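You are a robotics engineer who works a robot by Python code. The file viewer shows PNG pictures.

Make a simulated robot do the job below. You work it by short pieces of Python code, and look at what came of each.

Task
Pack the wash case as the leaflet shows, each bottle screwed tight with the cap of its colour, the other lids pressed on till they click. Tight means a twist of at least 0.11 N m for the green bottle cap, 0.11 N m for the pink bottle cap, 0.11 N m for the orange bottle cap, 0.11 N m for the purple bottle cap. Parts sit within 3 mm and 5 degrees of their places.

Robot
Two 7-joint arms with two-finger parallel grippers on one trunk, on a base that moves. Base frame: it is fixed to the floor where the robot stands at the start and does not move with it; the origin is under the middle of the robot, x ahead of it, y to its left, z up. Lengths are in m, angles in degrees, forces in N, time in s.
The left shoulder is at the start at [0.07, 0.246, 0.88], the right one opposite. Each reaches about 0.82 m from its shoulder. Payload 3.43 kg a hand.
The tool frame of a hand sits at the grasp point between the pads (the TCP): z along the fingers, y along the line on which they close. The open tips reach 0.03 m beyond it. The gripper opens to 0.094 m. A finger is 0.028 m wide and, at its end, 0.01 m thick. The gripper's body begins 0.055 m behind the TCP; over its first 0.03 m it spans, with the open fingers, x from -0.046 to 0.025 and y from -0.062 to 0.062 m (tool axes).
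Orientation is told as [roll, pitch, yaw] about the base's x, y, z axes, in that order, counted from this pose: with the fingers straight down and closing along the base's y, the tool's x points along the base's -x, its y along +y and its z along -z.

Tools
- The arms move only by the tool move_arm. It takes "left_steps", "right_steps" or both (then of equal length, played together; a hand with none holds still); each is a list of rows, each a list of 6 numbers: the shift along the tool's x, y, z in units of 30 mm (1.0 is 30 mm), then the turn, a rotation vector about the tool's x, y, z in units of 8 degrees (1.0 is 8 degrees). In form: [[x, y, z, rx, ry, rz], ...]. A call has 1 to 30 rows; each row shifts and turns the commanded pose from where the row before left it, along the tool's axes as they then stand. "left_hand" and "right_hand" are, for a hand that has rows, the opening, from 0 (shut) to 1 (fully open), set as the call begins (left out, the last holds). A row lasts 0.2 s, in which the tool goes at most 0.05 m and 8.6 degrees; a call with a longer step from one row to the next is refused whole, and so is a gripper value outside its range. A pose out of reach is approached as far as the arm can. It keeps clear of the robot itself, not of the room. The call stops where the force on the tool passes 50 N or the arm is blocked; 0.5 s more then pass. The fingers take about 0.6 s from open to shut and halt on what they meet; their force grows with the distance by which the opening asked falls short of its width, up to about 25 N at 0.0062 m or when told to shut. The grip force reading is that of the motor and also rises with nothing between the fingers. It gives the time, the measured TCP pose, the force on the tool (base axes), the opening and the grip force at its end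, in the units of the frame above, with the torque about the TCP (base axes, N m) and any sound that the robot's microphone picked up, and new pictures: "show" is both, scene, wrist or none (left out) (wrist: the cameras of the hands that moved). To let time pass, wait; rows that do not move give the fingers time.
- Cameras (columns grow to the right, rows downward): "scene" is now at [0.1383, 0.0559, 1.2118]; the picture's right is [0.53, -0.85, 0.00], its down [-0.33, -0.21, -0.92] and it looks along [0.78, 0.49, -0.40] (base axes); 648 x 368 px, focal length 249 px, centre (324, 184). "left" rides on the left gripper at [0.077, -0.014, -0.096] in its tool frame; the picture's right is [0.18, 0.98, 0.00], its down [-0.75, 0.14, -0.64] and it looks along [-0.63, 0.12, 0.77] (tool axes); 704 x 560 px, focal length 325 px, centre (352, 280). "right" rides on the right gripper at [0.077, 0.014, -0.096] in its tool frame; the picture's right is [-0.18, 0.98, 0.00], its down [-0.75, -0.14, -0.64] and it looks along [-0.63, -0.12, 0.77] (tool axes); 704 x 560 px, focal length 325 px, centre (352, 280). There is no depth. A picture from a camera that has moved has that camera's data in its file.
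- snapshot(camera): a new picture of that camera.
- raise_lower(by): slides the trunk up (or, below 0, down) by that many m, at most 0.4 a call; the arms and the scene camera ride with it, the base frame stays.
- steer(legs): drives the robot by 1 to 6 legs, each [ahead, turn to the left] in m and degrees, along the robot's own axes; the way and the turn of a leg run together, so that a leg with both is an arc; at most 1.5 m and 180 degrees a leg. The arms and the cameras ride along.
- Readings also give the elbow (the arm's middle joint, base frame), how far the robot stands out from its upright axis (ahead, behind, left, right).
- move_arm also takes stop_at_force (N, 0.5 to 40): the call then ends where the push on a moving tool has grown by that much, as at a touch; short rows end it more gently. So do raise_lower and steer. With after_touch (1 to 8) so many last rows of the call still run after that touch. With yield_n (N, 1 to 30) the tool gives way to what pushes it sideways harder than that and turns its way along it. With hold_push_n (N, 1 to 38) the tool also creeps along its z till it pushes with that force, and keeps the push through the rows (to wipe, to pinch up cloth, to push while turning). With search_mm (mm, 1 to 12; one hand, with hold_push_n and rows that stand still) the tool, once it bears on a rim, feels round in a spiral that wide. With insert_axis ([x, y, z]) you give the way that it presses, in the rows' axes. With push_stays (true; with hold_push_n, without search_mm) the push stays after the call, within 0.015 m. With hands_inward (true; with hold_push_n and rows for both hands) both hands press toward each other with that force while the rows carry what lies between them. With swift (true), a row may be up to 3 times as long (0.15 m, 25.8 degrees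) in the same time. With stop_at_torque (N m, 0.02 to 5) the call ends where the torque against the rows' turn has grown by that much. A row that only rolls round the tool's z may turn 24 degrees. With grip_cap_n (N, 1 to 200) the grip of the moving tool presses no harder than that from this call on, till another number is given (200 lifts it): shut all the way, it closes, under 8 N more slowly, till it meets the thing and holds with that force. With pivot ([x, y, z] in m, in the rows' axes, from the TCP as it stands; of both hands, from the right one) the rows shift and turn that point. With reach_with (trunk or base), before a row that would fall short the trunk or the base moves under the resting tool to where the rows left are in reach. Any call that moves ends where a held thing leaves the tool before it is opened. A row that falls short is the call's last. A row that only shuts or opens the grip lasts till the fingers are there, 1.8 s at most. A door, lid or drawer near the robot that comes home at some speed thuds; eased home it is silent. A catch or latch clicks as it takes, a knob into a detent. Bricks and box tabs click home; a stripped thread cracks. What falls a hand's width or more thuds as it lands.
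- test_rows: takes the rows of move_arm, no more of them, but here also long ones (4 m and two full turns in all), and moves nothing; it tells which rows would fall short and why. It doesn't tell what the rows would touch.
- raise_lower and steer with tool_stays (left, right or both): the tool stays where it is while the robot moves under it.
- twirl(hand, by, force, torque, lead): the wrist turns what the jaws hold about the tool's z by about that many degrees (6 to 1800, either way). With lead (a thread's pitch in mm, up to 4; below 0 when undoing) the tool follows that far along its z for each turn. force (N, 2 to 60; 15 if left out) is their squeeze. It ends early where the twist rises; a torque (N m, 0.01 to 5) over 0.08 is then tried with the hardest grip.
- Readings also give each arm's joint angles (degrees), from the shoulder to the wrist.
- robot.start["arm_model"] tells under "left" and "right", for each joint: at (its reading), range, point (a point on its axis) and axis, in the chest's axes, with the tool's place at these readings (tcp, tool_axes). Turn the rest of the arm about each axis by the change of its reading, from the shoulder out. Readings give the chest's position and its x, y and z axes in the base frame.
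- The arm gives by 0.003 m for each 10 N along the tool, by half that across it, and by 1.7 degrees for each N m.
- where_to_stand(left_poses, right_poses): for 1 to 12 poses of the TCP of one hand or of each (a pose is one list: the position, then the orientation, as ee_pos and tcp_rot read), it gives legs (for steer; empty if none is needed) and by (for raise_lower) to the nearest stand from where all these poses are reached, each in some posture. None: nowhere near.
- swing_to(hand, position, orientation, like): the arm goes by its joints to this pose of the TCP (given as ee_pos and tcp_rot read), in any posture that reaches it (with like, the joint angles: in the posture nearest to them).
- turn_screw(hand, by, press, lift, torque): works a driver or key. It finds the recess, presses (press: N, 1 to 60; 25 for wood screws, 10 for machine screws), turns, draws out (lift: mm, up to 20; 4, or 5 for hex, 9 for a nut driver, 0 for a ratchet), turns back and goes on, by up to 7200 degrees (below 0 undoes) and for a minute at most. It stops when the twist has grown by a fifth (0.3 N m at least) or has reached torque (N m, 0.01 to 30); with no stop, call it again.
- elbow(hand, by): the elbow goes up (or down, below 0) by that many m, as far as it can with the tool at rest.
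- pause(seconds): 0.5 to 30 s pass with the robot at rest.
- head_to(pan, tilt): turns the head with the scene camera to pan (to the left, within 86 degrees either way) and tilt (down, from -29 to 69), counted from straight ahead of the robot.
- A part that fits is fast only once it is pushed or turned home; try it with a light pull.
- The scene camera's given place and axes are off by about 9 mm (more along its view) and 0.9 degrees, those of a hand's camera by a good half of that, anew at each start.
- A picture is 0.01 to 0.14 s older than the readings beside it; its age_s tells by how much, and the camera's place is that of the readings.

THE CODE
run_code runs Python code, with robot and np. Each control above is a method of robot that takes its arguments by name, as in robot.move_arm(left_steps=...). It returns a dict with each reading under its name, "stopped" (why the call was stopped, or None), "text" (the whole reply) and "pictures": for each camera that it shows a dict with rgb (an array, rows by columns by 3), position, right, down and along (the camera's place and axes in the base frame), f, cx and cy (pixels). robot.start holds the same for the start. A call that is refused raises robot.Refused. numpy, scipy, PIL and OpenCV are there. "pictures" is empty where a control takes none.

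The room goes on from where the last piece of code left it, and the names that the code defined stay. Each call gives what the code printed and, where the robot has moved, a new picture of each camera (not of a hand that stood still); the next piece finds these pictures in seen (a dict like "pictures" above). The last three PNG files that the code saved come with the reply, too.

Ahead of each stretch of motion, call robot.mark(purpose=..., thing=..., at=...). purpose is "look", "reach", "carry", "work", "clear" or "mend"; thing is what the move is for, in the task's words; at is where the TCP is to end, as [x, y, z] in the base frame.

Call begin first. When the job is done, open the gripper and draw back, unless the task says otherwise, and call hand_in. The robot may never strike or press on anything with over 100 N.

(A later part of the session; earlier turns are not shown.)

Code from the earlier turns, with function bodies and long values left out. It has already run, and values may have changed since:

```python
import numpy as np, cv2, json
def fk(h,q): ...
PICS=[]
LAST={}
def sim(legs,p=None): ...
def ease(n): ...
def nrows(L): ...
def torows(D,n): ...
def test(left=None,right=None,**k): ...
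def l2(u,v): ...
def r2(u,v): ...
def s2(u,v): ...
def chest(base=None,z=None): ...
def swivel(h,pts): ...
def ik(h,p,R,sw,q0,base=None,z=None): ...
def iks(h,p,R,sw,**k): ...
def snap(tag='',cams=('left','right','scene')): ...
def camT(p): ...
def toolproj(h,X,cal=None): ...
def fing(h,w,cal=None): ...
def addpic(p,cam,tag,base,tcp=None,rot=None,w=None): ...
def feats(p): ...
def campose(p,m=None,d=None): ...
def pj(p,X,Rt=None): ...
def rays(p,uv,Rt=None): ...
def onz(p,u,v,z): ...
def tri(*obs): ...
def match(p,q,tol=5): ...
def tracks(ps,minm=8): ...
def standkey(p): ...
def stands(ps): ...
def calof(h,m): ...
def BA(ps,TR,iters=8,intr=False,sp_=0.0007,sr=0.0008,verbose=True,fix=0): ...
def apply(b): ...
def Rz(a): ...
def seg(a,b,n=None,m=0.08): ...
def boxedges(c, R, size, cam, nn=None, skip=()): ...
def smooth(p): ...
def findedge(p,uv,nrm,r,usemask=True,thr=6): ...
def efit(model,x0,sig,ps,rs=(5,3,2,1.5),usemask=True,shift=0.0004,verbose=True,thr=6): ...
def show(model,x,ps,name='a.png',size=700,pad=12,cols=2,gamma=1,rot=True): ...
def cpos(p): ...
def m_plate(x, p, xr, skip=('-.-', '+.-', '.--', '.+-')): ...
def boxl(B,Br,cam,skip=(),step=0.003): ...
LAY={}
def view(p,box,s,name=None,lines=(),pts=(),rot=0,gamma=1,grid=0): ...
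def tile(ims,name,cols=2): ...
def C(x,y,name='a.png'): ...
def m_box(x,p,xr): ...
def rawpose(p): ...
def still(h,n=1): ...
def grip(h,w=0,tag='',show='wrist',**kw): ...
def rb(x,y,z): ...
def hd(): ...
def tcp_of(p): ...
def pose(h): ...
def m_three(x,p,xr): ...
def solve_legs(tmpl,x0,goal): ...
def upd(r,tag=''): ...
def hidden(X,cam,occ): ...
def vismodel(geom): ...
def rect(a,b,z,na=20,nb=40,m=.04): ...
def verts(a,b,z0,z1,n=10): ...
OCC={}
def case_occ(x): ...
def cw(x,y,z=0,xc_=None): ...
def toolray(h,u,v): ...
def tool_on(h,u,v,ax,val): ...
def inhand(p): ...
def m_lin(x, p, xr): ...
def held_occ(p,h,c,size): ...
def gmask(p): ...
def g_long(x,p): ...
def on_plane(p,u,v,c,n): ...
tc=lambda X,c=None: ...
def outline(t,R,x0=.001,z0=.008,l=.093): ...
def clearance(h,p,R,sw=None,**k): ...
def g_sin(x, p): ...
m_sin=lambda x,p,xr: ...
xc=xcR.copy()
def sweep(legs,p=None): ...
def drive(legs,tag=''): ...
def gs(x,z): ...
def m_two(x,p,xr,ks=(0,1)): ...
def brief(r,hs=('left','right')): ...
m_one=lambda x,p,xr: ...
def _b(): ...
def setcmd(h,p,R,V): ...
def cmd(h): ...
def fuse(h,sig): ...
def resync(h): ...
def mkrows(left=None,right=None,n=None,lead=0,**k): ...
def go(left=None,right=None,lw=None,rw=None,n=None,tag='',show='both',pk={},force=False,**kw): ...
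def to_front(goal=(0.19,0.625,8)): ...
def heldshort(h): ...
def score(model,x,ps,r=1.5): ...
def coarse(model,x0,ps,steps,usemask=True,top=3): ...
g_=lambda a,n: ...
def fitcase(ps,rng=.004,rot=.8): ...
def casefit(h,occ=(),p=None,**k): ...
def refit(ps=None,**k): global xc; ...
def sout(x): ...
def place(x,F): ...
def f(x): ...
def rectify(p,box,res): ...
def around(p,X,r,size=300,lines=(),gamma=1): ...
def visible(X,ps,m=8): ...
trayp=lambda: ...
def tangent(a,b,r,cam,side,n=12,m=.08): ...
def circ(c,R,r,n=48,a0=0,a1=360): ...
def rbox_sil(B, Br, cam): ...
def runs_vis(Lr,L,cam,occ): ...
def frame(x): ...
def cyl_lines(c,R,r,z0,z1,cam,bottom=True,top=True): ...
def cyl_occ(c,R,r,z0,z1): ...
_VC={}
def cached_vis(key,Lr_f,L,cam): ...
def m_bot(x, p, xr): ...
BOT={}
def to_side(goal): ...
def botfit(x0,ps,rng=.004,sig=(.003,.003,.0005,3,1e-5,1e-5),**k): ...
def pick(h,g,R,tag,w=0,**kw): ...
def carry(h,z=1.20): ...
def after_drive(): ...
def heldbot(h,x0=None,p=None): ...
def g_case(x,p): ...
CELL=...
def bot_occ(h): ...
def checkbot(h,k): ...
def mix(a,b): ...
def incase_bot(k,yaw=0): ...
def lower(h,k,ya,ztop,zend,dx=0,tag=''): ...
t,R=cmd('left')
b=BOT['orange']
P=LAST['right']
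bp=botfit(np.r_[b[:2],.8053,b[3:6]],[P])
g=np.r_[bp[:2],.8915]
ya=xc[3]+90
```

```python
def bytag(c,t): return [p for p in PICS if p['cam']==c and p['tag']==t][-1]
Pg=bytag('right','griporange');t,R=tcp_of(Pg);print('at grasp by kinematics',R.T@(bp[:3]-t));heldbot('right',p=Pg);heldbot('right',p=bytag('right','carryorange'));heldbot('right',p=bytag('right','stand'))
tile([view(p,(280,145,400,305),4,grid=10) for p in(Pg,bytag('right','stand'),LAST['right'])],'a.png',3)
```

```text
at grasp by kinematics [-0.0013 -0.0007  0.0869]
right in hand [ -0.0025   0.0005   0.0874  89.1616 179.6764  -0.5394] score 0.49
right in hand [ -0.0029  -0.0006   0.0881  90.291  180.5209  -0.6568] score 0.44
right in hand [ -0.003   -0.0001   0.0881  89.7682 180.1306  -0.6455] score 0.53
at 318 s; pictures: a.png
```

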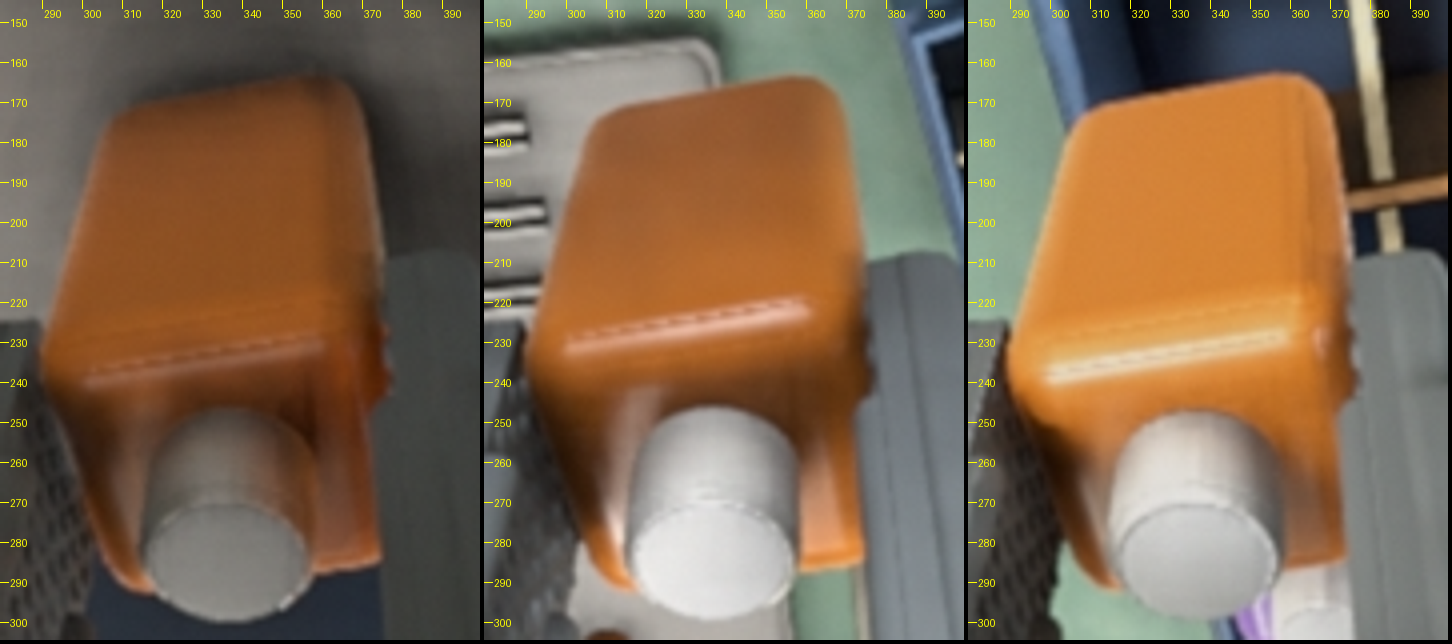

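```python
r=lower('right','orange',ya,.10,.027,dx=-.0022)
xc2=casefit('right',bot_occ('right'))
```

```text
t 322.4 stopped: stopped in row 17 (right hand): the force on the tool changed by as much as was asked; the base [0.1865, 0.6325, 7.4]
  right [0.7926, 0.5849, 0.8917] [0.0, -0.1, 105.9] F [0.4, -0.8, -1.5] M [0.01, 0.06, -0.01] w 0.0383 g 25.2 elb [0.5754, 0.3698, 1.2257] q [98, 17, 54, 68, -47, -74, -35]
case [ 0.7494  0.6496  0.8601 16.0555] score 0.27 tcp in case [ 23.9561 -74.1996  32.1753] cmd [ 24.1671 -74.2847  32.1697] rot rel [-0.0156 -0.1317 89.8811]
at 322 s; pictures: scene, right
```

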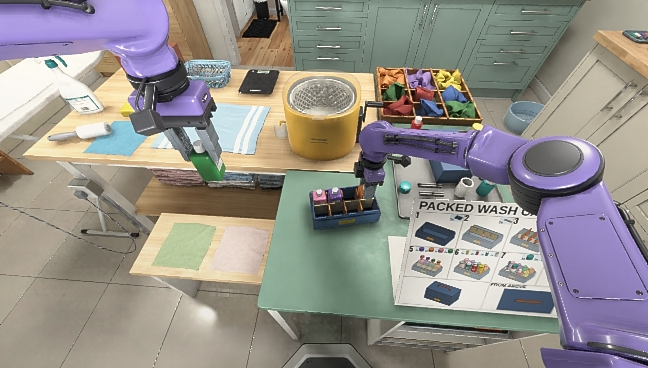

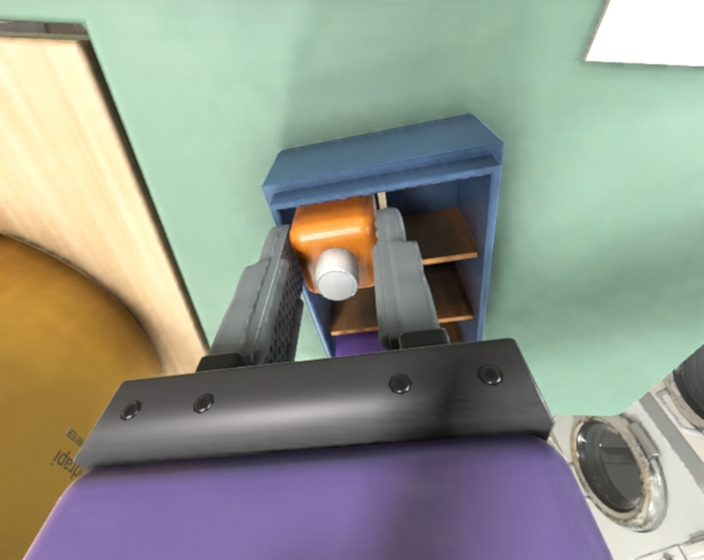

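```python
incase_bot('orange');m_case=vismodel(g_case)
robot.mark(purpose="clear",thing="orange bottle",at=list(carry('right')[0]))
r=grip('right',0.056,'relorange',show='none')
t,R=cmd('right')
r=go(right=[(t+[0,0,.08],),(cw(0,-.08,.29),[0,0,55]),carry('right')],show='none')
robot.mark(purpose="carry",thing="green bottle",at=list(cw(*CELL['green'],.032)))
drive([[0,-12]],'turn');after_drive();refit()
ya=xc[3]-90;print(clearance('left',cw(*CELL['green'],.03),[0,0,ya],45))
r=go([(cw(.01,.04,.27),[0,0,ya+25]),(cw(*CELL['green'],.19),[0,0,ya]),(cw(*CELL['green'],.135),)],tag='hovergreen')
hb,xc2=checkbot('left','green')
Pg=bytag('left','gripgreen');heldbot('left',p=Pg)
tile([view(p,(295,135,415,300),3,grid=10) for p in(Pg,LAST['left'])],'b.png',3)
```

```text
t 322.9 stopped:  base [0.1865, 0.6325, 7.4]
  right [0.7923, 0.5844, 0.8924] [0.0, -0.1, 105.9] F [-0.5, 0.5, -0.3] M [0.04, 0.0, -0.03] w 0.0563 g 0.1 elb [0.5757, 0.3688, 1.2259] q [98, 17, 54, 68, -47, -74, -36]
  extra {'right_mean force': [0.18, -0.25, -0.28]}
t 326.9 stopped:  base [0.1865, 0.6325, 7.4]
  right [0.6597, 0.4925, 1.1999] [0.0, 0.3, 7.3] F [0.7, 0.1, 0.2] M [-0.02, 0.01, -0.03] w 0.0563 g 0.0 elb [0.4051, 0.2752, 1.4478] q [162, 30, 31, 106, -9, -91, 63]
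legs [[0, -12]] clear 0.325 [0.455 0.815] ymin 0.632 boiler 0.824
t 328.8 stopped:  base [0.185, 0.6309, -4.6]
case [ 0.7506  0.6496  0.8596 16.0211] score 0.59
(np.float64(0.115), 'hand', 45, array([100.,   2.,  44.,  60., -35., -69.,  -7.]), np.float64(0.0))
t 332.0 stopped:  base [0.185, 0.6309, -4.6]
  left [0.7811, 0.6297, 0.9949] [0.1, 0.2, -74.2] F [-0.9, -0.1, -1.5] M [0.02, 0.03, -0.03] w 0.0385 g 24.7 elb [0.5536, 0.8416, 1.3042] q [113, 3, 44, 65, -25, -77, -6]
left in hand [ -0.0016  -0.       0.0878  90.2878 180.2916   0.1077] score 0.51
case [ 0.7497  0.6495  0.8589 16.0232] score 0.46 tcp in case [ 24.5853 -27.285  135.8764] cmd [ 24.7972 -25.2686 135.7731] rot rel [  0.0611   0.238  -90.1593]
bottle foot rel cell [ 0.6409 -4.197  48.0609]
left in hand [ -0.0021   0.0012   0.0899  90.6159 179.8731   0.8049] score 0.48
at 332 s; pictures: scene, right, left, a.png, b.png
```

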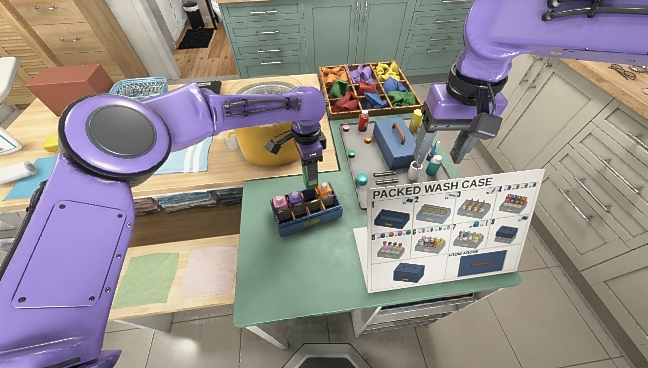

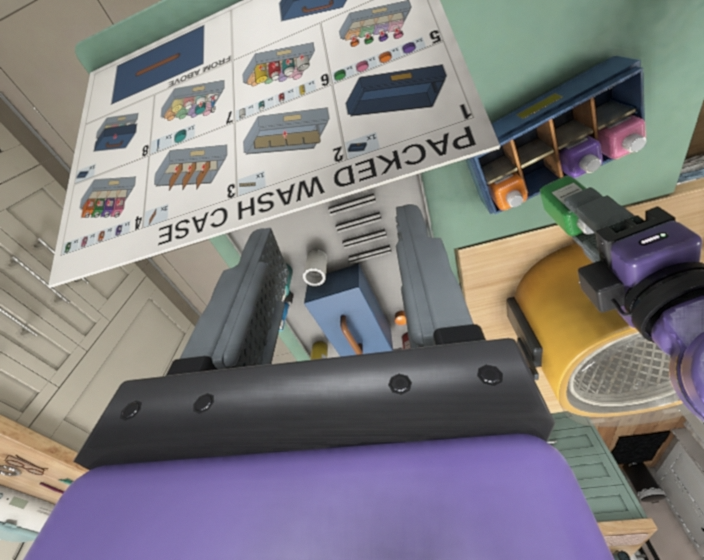

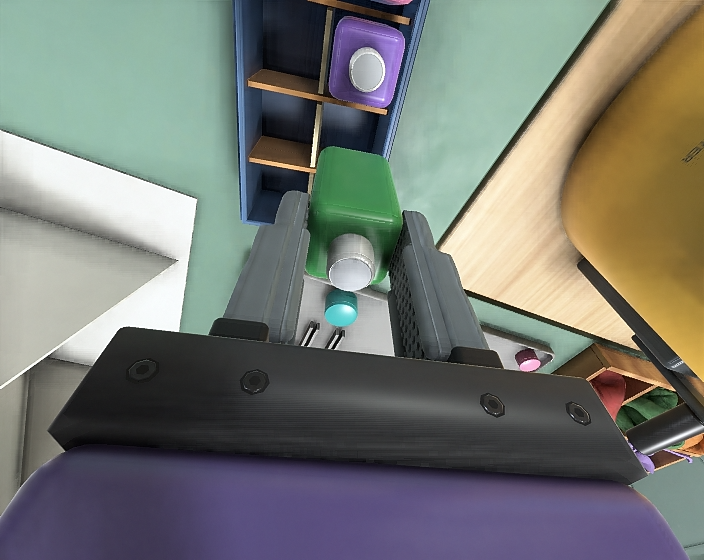

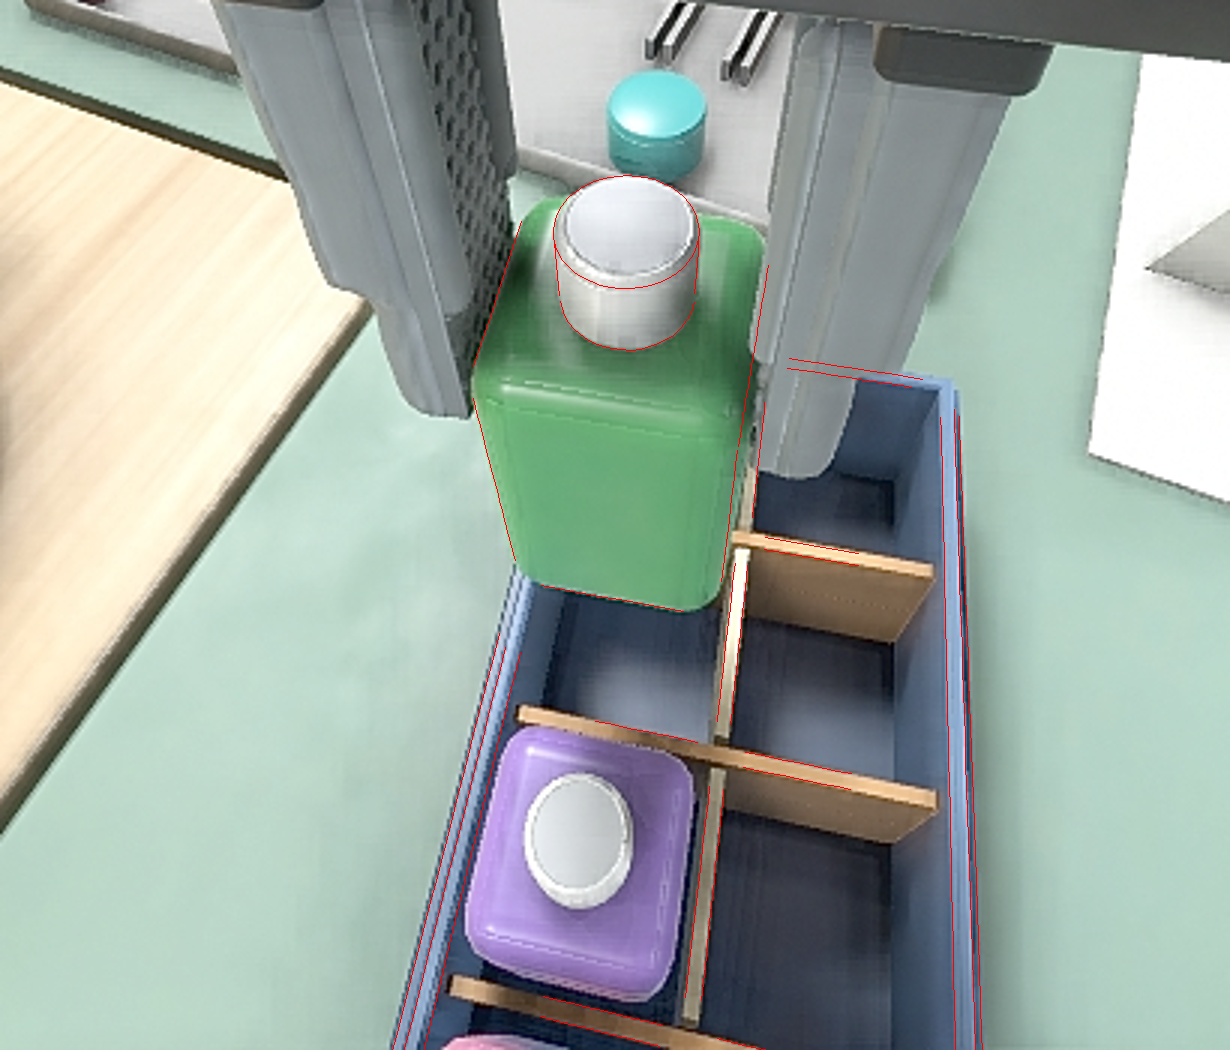

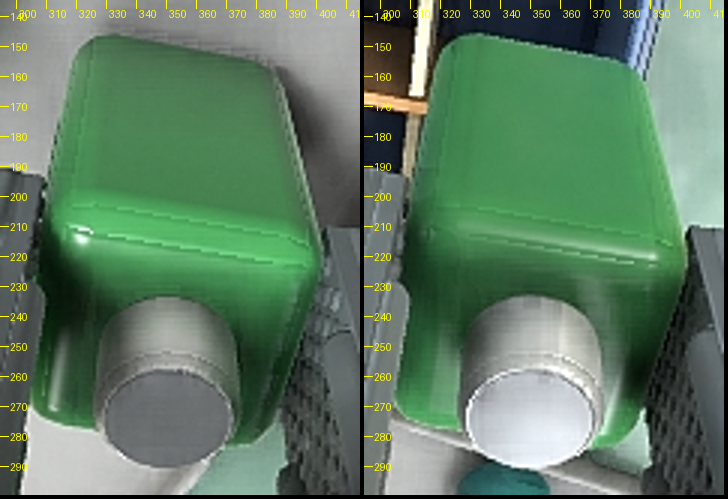

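```python
fuse('left',1.5)
r=lower('left','green',ya,.12,.027,dx=-.001)
xc2=casefit('left',bot_occ('left'))
```

```text
t 337.3 stopped: stopped in row 20 (left hand): the force on the tool changed by as much as was asked; the  base [0.185, 0.6309, -4.6]
  left [0.7808, 0.633, 0.8927] [-0.1, -0.2, -74.2] F [0.0, 1.3, -0.8] M [-0.01, -0.01, -0.04] w 0.0385 g 24.5 elb [0.5642, 0.8333, 1.251] q [102, 0, 40, 60, -30, -66, -10]
case [ 0.75    0.6487  0.8595 15.9558] score 0.35 tcp in case [ 25.1209 -22.7127  33.0884] cmd [ 24.5831 -22.5518  33.1118] rot rel [ -0.1709  -0.2045 -90.0843]
at 337 s; pictures: scene, left
```

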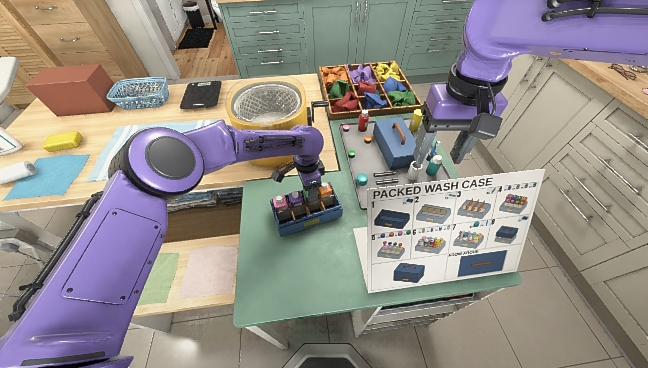

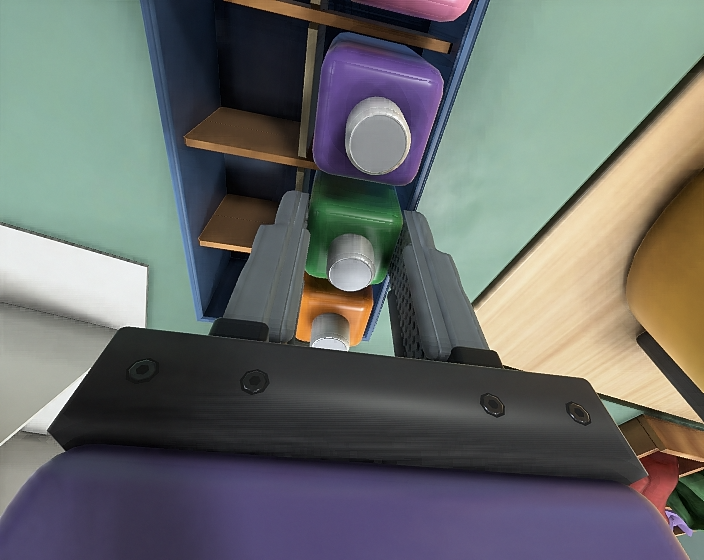

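```python
incase_bot('green');m_case=vismodel(g_case)
robot.mark(purpose="clear",thing="green bottle",at=list(carry('left')[0]))
r=grip('left',0.052,'relgreen',show='none')
t,R=cmd('left')
r=go([(t+[0,0,.08],),carry('left')],tag='after',show='wrist');snap('after',['right'])
view(LAST['left'],(40,40,330,230),4.5,'b.png',rot=180,gamma=.7)
CP=dict(pink=[1.14,.465],green=[.992,.464],orange=[1.06,.385],purple=[1.14,.295],teal=[.853,.447])
ims=[]
for k,c in CP.items():
    v=visible([*c,.82],trayp());print(k,[p['id'] for p in v[:7]]);ims+=[around(p,[*c,.815],.03,215) for p in v[:7]]
tile(ims,'a.png',7)
```

```text
t 337.8 stopped:  base [0.185, 0.6309, -4.6]
  left [0.781, 0.633, 0.8927] [-0.2, -0.2, -74.2] F [-0.1, 0.7, -0.3] M [0.0, 0.01, -0.01] w 0.0525 g 0.0 elb [0.5637, 0.8246, 1.2507] q [102, 0, 40, 60, -30, -66, -10]
  extra {'left_mean force': [-0.1, 0.3, -0.34]}
t 341.0 stopped:  base [0.185, 0.6309, -4.6]
  left [0.6498, 0.8162, 1.201] [0.1, -0.1, -4.5] F [0.0, 0.0, -0.4] M [-0.01, 0.01, 0.0] w 0.0525 g 0.0 elb [0.3591, 0.964, 1.4766] q [170, 23, 19, 108, -2, -84, 50]
pink [104, 29, 69, 27, 13, 126, 134]
green [103, 104, 98, 66, 102, 28, 29]
orange [103, 104, 28, 29, 102, 98, 69]
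purple [97, 135, 133, 13, 14, 93, 31]
teal [98, 97, 67, 22, 21, 29, 20]
at 341 s; pictures: scene, left, b.png, a.png
```

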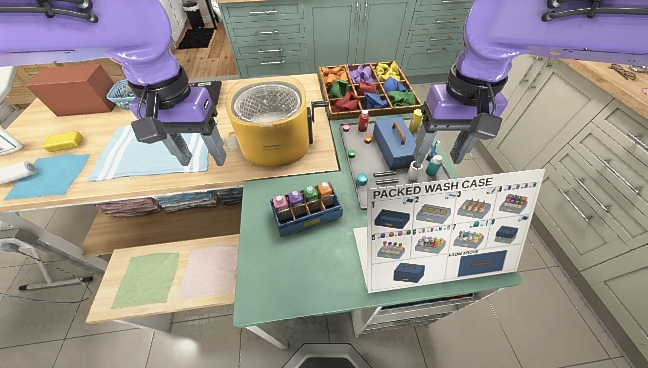

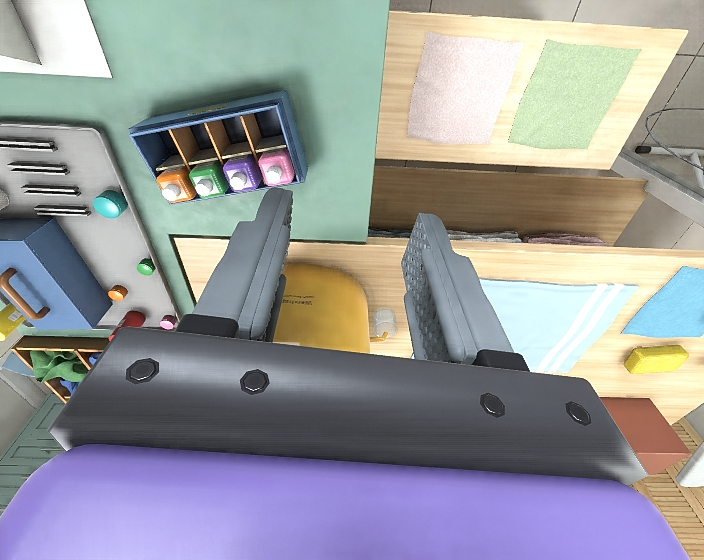

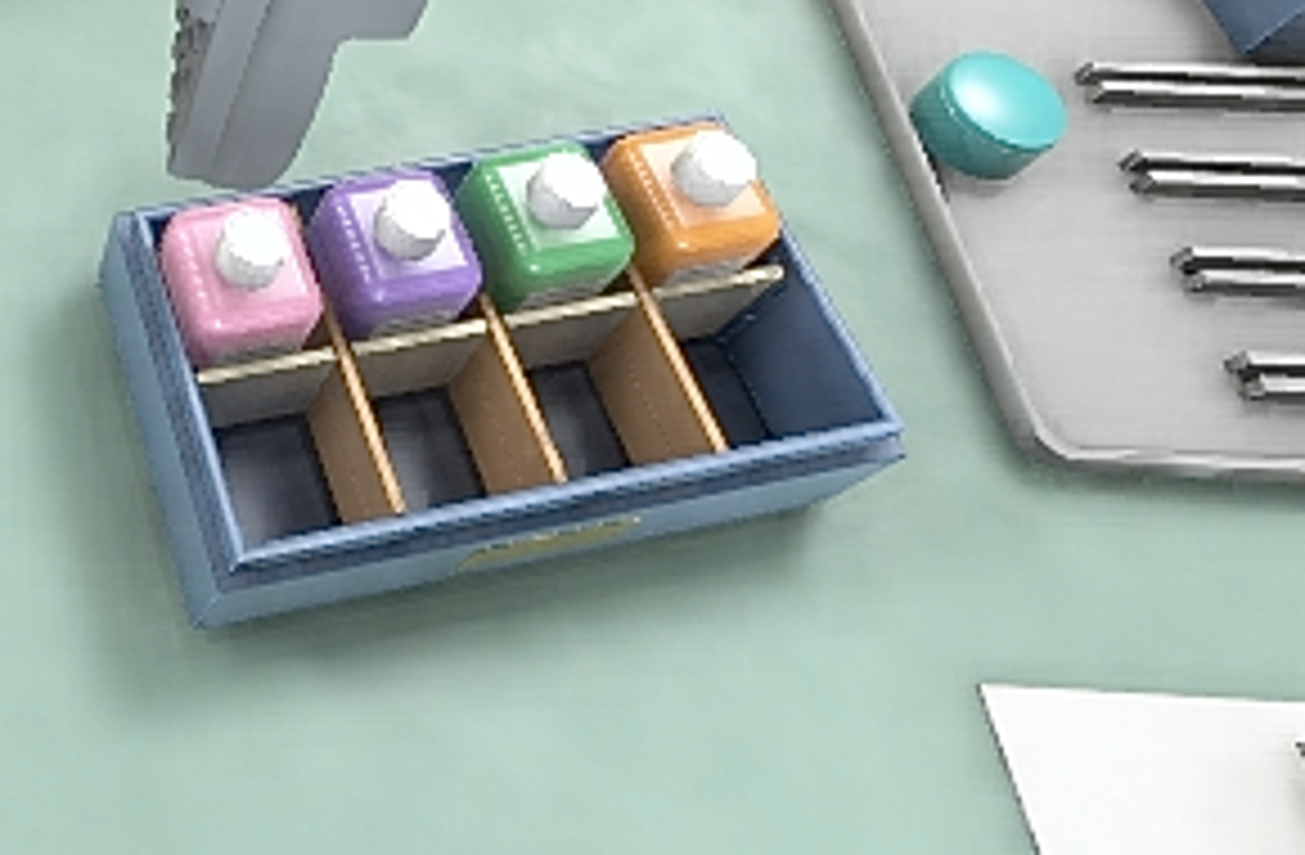

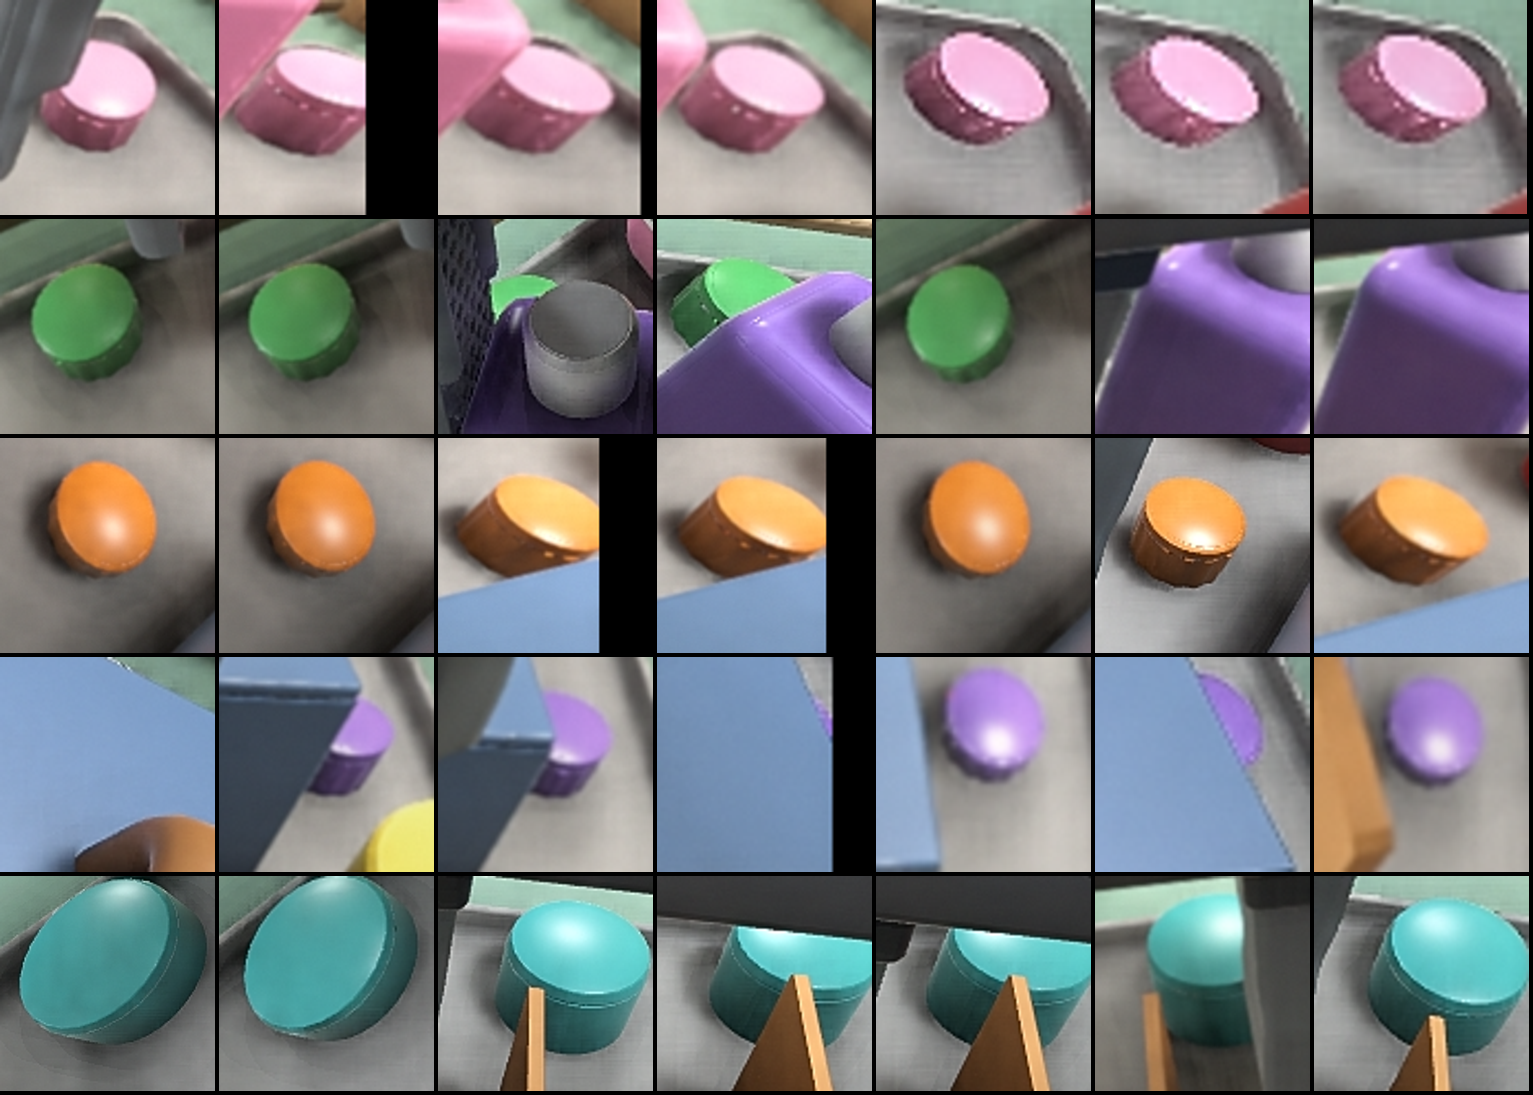

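```python
def m_cyl(x,p,xr):
    cam=cpos(p)
    def lines(x): c,R=frame(x);return cyl_lines(c,R,x[6],0,x[7],cam)
    def ref(): c,R=frame(xr);return lines(xr),[cyl_occ(c,R,xr[6],0,xr[7])]+OCC.get(p['id'],[])
    return cached_vis(('cyl',p['id'],tuple(xr),len(OCC.get(p['id'],[]))),ref,lines(x),cam)
def m_cyl2(x,p,xr):
    # body r,h ; upper part r,h
    cam=cpos(p)
    def lines(x): c,R=frame(x);return cyl_lines(c,R,x[6],0,x[7],cam)+cyl_lines(c,R,x[8],x[7],x[7]+x[9],cam)
    def ref(): c,R=frame(xr);return lines(xr),[cyl_occ(c,R,xr[6],0,xr[7]),cyl_occ(c,R,xr[8],xr[7],xr[7]+xr[9])]+OCC.get(p['id'],[])
    return cached_vis(('cyl2',p['id'],tuple(xr),len(OCC.get(p['id'],[]))),ref,lines(x),cam)
CV=dict(pink=[104,27,13,126,134,69],green=[103,104,102,107,134,126],orange=[103,104,102,98,69,13],purple=[14,31,63,11,135,133],teal=[98,97,20,102,13,14])
CAP={}
for k,c in CP.items():
    ps_=[PICS[i] for i in CV[k]];x0=np.r_[c,.8053,0,0,0,([.013,.014] if k!='teal' else [.019,.022])]
    x0=coarse(m_cyl,x0,ps_,{0:g_(.009,19),1:g_(.009,19),7:g_(.004,5)})
    CAP[k]=efit(m_cyl,x0,[.002,.002,.001,1e-5,1e-5,1e-5,.002,.003],ps_,rs=(3,2,1.5))
tile([around(PICS[i],CAP[k][:3]+[0,0,.008],.028,250,[pj(PICS[i],l) for l in m_cyl(CAP[k],PICS[i],CAP[k])]) for k in CV for i in CV[k]],'a.png',6)
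IP=dict(red=[1.138,.39],yellow=[1.115,.18],teal=[.88,.19],tube=[.863,.26],brush=[.945,.175])
ims=[]
for k,c in IP.items():
    v=visible([*c,.86],trayp());print(k,[p['id'] for p in v[:7]]);ims+=[around(p,[*c,.852],.065,215) for p in v[:7]]
tile(ims,'b.png',7)
```

```text
Traceback (most recent call last):
  File "code84", line 18, in <module>
    CAP[k]=efit(m_cyl,x0,[.002,.002,.001,1e-5,1e-5,1e-5,.002,.003],ps_,rs=(3,2,1.5))
           ~~~~^^^^^^^^^^^^^^^^^^^^^^^^^^^^^^^^^^^^^^^^^^^^^^^^^^^^^^^^^^^^^^^^^^^^^
  File "code19", line 48, in efit
    s=least_squares(f,z,method='lm',diff_step=None,max_nfev=40*len(z));z=s.x
  File "code19", line 47, in f
    e=np.concatenate(raw(z));return np.r_[W*np.sign(e)*c*np.sqrt(np.log1p((e/c)**2))/.4,z]
                     ~~~^^^
  File "code19", line 44, in raw
    x=x0+z[:n]*sig;return [(((pj(p,np.vstack(model(x,p,xr)),cp(z,a))-obs[a][0])*obs[a][1]).sum(1))[obs[a][2]] for a,p in enumerate(ps)]
                              ~~~~~~~~~~~~~~~~~~~~~~~~~~~~~~~~~~~~~~^~~~~~~~~~
ValueError: operands could not be broadcast together with shapes (87,2) (89,2)
at 341 s; pictures: none, as the robot has not moved
```

```python
def cyl_lines(c,R,r,z0,z1,cam,bottom=True,top=True,n=12):
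    a,b=c+R[:,2]*z0,c+R[:,2]*z1
    return [tangent(a,b,r,cam,s,n) for s in(-1,1)]+([circ(b,R,r)] if top else [])+([circ(a,R,r)] if bottom else [])
_VC.clear()
for k,c in CP.items():
    ps_=[PICS[i] for i in CV[k]];x0=np.r_[c,.8053,0,0,0,([.013,.014] if k!='teal' else [.019,.022])]
    x0=coarse(m_cyl,x0,ps_,{0:g_(.009,19),1:g_(.009,19),7:g_(.004,5)})
    CAP[k]=efit(m_cyl,x0,[.002,.002,.001,1e-5,1e-5,1e-5,.002,.003],ps_,rs=(3,2,1.5))
tile([around(PICS[i],CAP[k][:3]+[0,0,.008],.028,250,[pj(PICS[i],l) for l in m_cyl(CAP[k],PICS[i],CAP[k])]) for k in CV for i in CV[k]],'a.png',6)
IP=dict(red=[1.138,.39],yellow=[1.115,.18],teal=[.88,.19],tube=[.863,.26],brush=[.945,.175])
ims=[]
for k,c in IP.items():
    v=visible([*c,.86],trayp());print(k,[p['id'] for p in v[:7]]);ims+=[around(p,[*c,.852],.065,215) for p in v[:7]]
tile(ims,'b.png',7)
```

```text
fit [ 1.1395  0.4693  0.8054  0.      0.     -0.      0.0139  0.0172] 
  sd [0.0006 0.0004 0.0006 0.     0.     0.     0.0001 0.0001] 
  n/med [(55, 0.18), (93, 0.22), (96, 0.15), (95, 0.23), (95, 0.13), (73, 0.24)]
fit [ 0.9874  0.468   0.805   0.     -0.     -0.      0.0138  0.0172] 
  sd [0.0002 0.0003 0.0005 0.     0.     0.     0.     0.0002] 
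  n/med [(89, 0.17), (90, 0.2), (87, 0.2), (96, 0.17), (96, 0.21), (95, 0.29)]
fit [ 1.0618  0.3912  0.8055  0.     -0.     -0.      0.0137  0.017 ] 
  sd [0.0003 0.0002 0.0005 0.     0.     0.     0.     0.0001] 
  n/med [(88, 0.18), (85, 0.16), (86, 0.24), (64, 0.17), (94, 0.22), (83, 0.19)]
fit [ 1.1439  0.305   0.8051 -0.      0.     -0.      0.0137  0.017 ] 
  sd [0.0002 0.0003 0.0006 0.     0.     0.     0.0001 0.0003] 
  n/med [(90, 0.19), (91, 0.26), (93, 0.23), (93, 0.23), (58, 0.13), (59, 0.15)]
fit [ 0.859   0.4492  0.8046  0.     -0.      0.      0.0183  0.0266] 
  sd [0.0002 0.0003 0.0005 0.     0.     0.     0.0001 0.0001] 
  n/med [(77, 0.25), (86, 0.28), (54, 0.31), (43, 0.33), (93, 0.24)]
red [103, 104, 102, 97, 13, 93, 31]
yellow [135, 133, 93, 99, 63, 94, 106]
teal [131, 130, 135, 133, 14, 70, 62]
tube [131, 130, 135, 133, 14, 13, 70]
brush [135, 133, 93, 99, 31, 63, 136]
at 341 s; pictures: a.png, b.png
```

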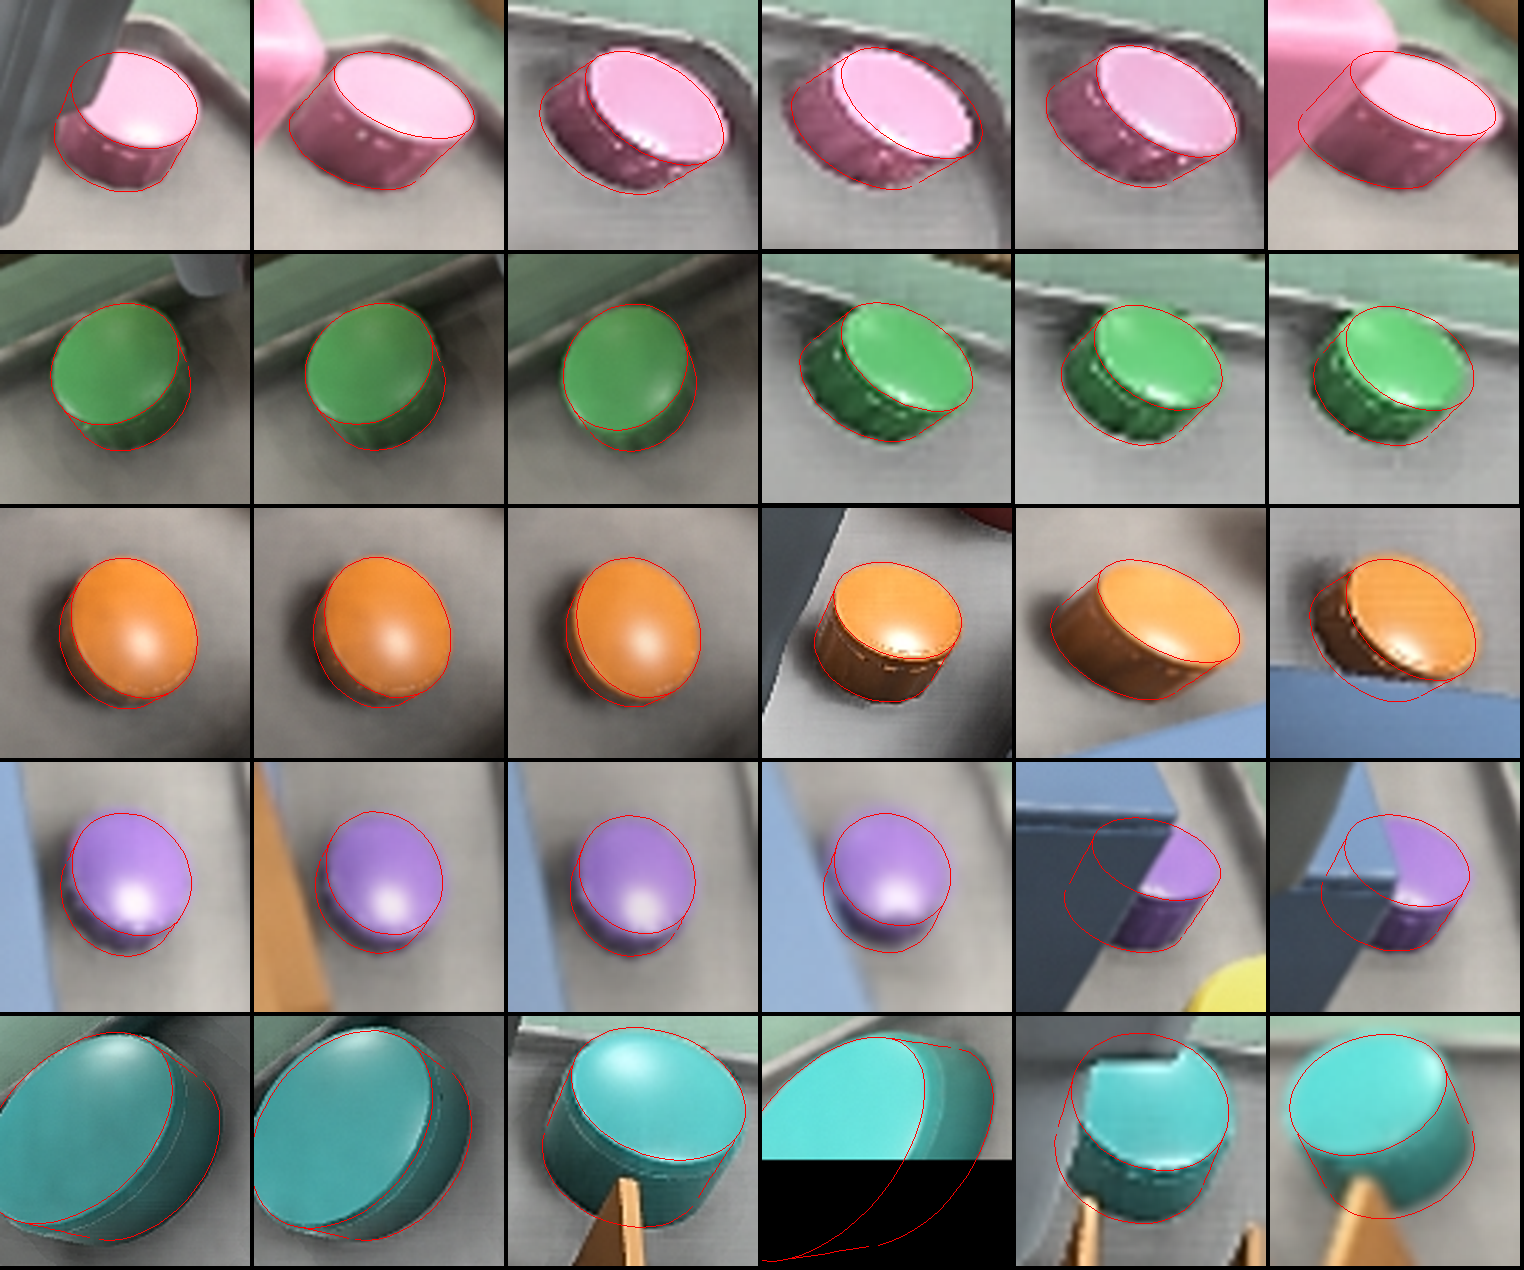

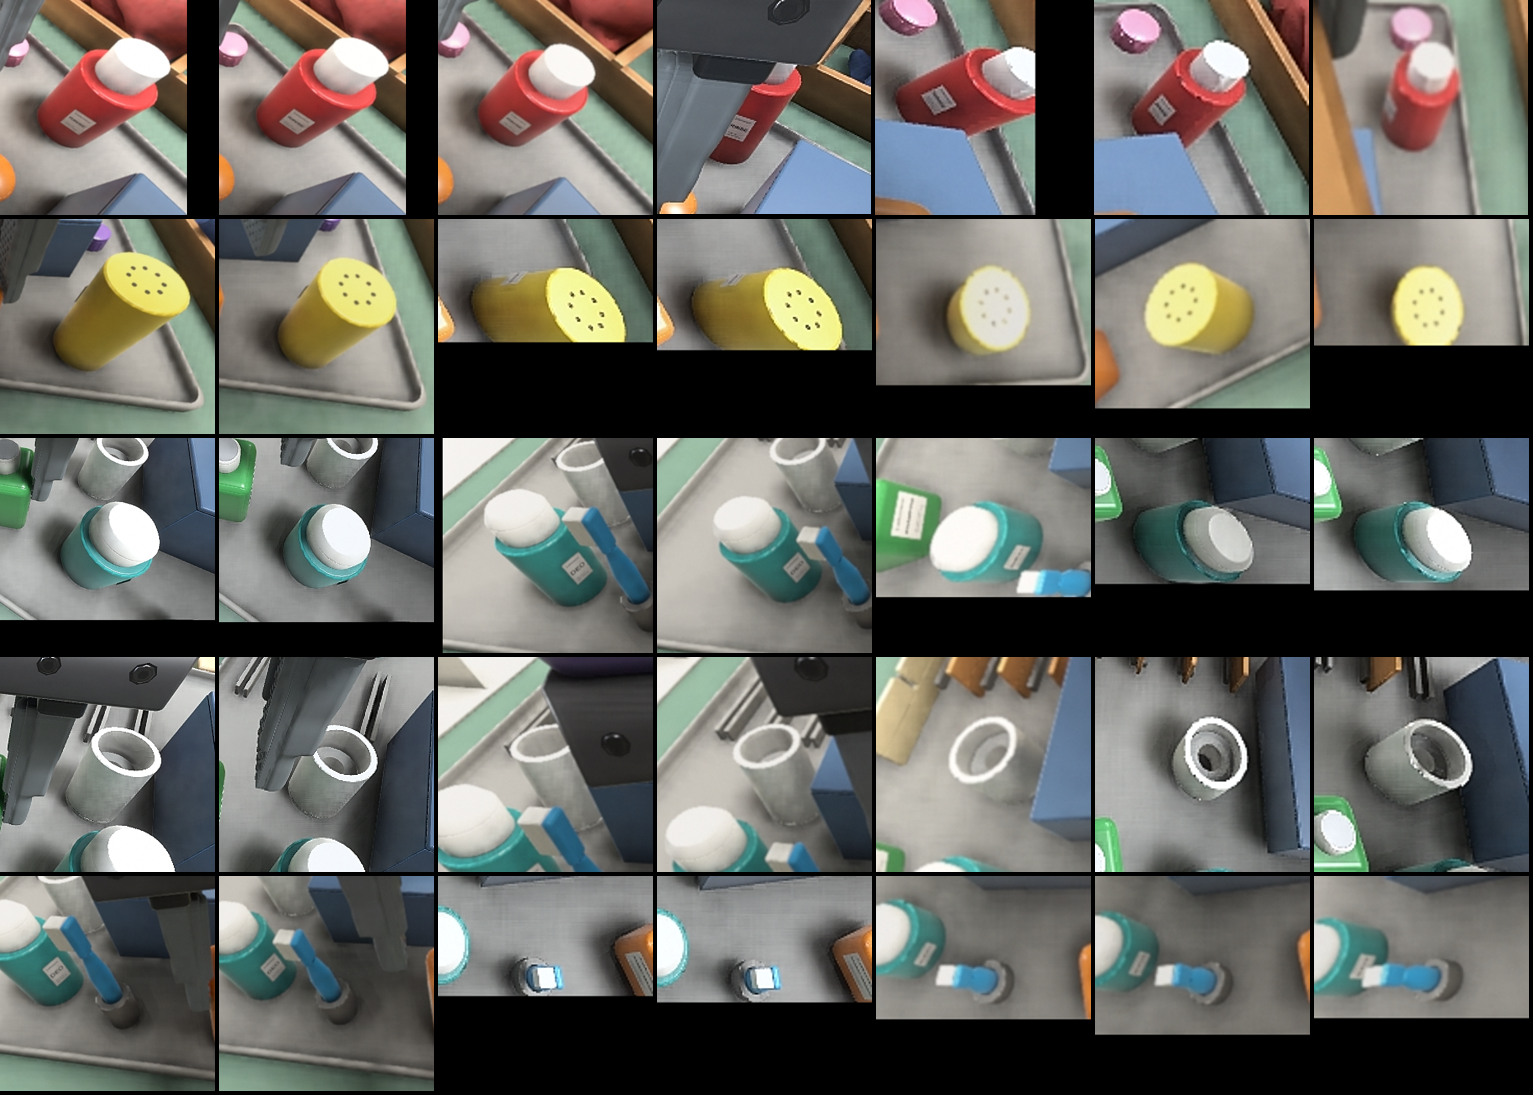

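```python
LAYb=LAY['b.png']
top=dict(red=tri(C(137,57,'b.png'),C(356,57,'b.png'),C(568,63,'b.png'),C(1226,60,'b.png'),C(1433,58,'b.png')),yellow=tri(C(147,280,'b.png'),C(360,288,'b.png'),C(998,302,'b.png'),C(1181,302,'b.png')),
 teal=tri(C(137,527,'b.png'),C(347,526,'b.png'),C(1229,538,'b.png'),C(1452,537,'b.png')),tube=tri(C(126,752,'b.png'),C(766,745,'b.png'),C(983,748,'b.png'),C(1216,751,'b.png'),C(1437,752,'b.png')))
for k,v in top.items(): print(k,v)
IV=dict(red=[103,104,102,93,94,31],yellow=[135,133,93,63,94,106],teal=[131,130,135,133,14,70,62],tube=[131,130,133,14,13,70]);IT={}
for k in IV:
    ps_=[PICS[i] for i in IV[k]];c=top[k][0];H=c[2]-.8053
    if k in('red','teal'): IT[k]=efit(m_cyl2,np.r_[c[:2],.8053,0,0,0,.019,H-.018,.012 if k=='red' else .015,.018],[.002,.002,.001,1e-5,1e-5,1e-5,.002,.003,.002,.003],ps_,rs=(4,3,2,1.5))
    else: IT[k]=efit(m_cyl,np.r_[c[:2],.8053,0,0,0,.019,H],[.002,.002,.001,1e-5,1e-5,1e-5,.002,.003],ps_,rs=(4,3,2,1.5))
MI=lambda k:m_cyl2 if k in('red','teal') else m_cyl
tile([around(PICS[i],IT[k][:3]+[0,0,.045],.06,300,[pj(PICS[i],l) for l in MI(k)(IT[k],PICS[i],IT[k])]) for k in IV for i in IV[k][:5]],'a.png',5)
print('handle',tri((PICS[14],397,167),(PICS[13],113,88),(PICS[63],394,166)))
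print('tray far rim',[onz(PICS[103],u,v,.815) for u,v in[(555,167),(700,92),(400,232)]],'right rim',[onz(PICS[103],u,v,.815) for u,v in[(3,95),(70,168),(190,285)]],[onz(PICS[133],u,v,.815) for u,v in[(100,80),(150,240)]])
```

```text
red (array([1.1389, 0.3998, 0.8917]), [[-0.7, -0.3], [0.0, 0.4], [1.1, -0.1], [-0.3, 0.6], [0.1, -0.7]])
yellow (array([1.1182, 0.1873, 0.8926]), [[-1.7, 1.7], [1.9, 1.5], [0.7, -1.3], [-1.4, 0.3]])
teal (array([0.8815, 0.1932, 0.8823]), [[4.3, 3.8], [0.4, -4.7], [-2.4, 0.3], [1.1, 0.8]])
tube (array([0.8675, 0.2653, 0.8639]), [[1.5, 4.0], [-1.1, 0.6], [-1.7, -0.6], [1.7, -1.3], [-1.0, -0.4]])
fit [ 1.1382  0.3988  0.8067 -0.     -0.     -0.      0.0191  0.0683  0.0122  0.0186] 
  sd [0.0002 0.0002 0.0004 0.     0.     0.     0.     0.0002 0.     0.0001] 
  n/med [(164, 0.3), (162, 0.25), (170, 0.18), (165, 0.2), (179, 0.36), (171, 0.2)]
fit [1.117  0.1866 0.8063 0.     0.     0.     0.0195 0.085 ] 
  sd [0.0002 0.0002 0.0005 0.     0.     0.     0.     0.0002] 
  n/med [(88, 0.32), (92, 0.19), (63, 0.11), (87, 0.26), (94, 0.14), (51, 0.2)]
fit [ 0.8795  0.1915  0.8067  0.      0.     -0.      0.0193  0.0589  0.0148  0.0151] 
  sd [0.0002 0.0002 0.0003 0.     0.     0.     0.     0.0001 0.     0.0001] 
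  n/med [(112, 0.31), (151, 0.34), (84, 0.41), (122, 0.38), (152, 0.34), (139, 0.41), (172, 0.43)]
fit [ 0.8676  0.2653  0.8066 -0.      0.      0.      0.019   0.0573] 
  sd [0.0002 0.0002 0.0004 0.     0.     0.     0.     0.0002] 
  n/med [(90, 0.12), (59, 0.13), (82, 0.3), (73, 0.18), (92, 0.16), (94, 0.15)]
handle (array([1.0087, 0.3001, 0.8946]), [[-0.3, 1.8], [0.2, -2.9], [-0.1, 0.8]])
tray far rim [array([0.9345, 0.4902, 0.815 ]), array([0.8696, 0.48  , 0.815 ]), array([1.0265, 0.4941, 0.815 ])] right rim [array([1.1774, 0.3383, 0.815 ]), array([1.1813, 0.3767, 0.815 ]), array([1.1822, 0.4727, 0.815 ])] [array([1.1842, 0.1585, 0.815 ]), array([1.18  , 0.2765, 0.815 ])]
at 341 s; pictures: a.png
```

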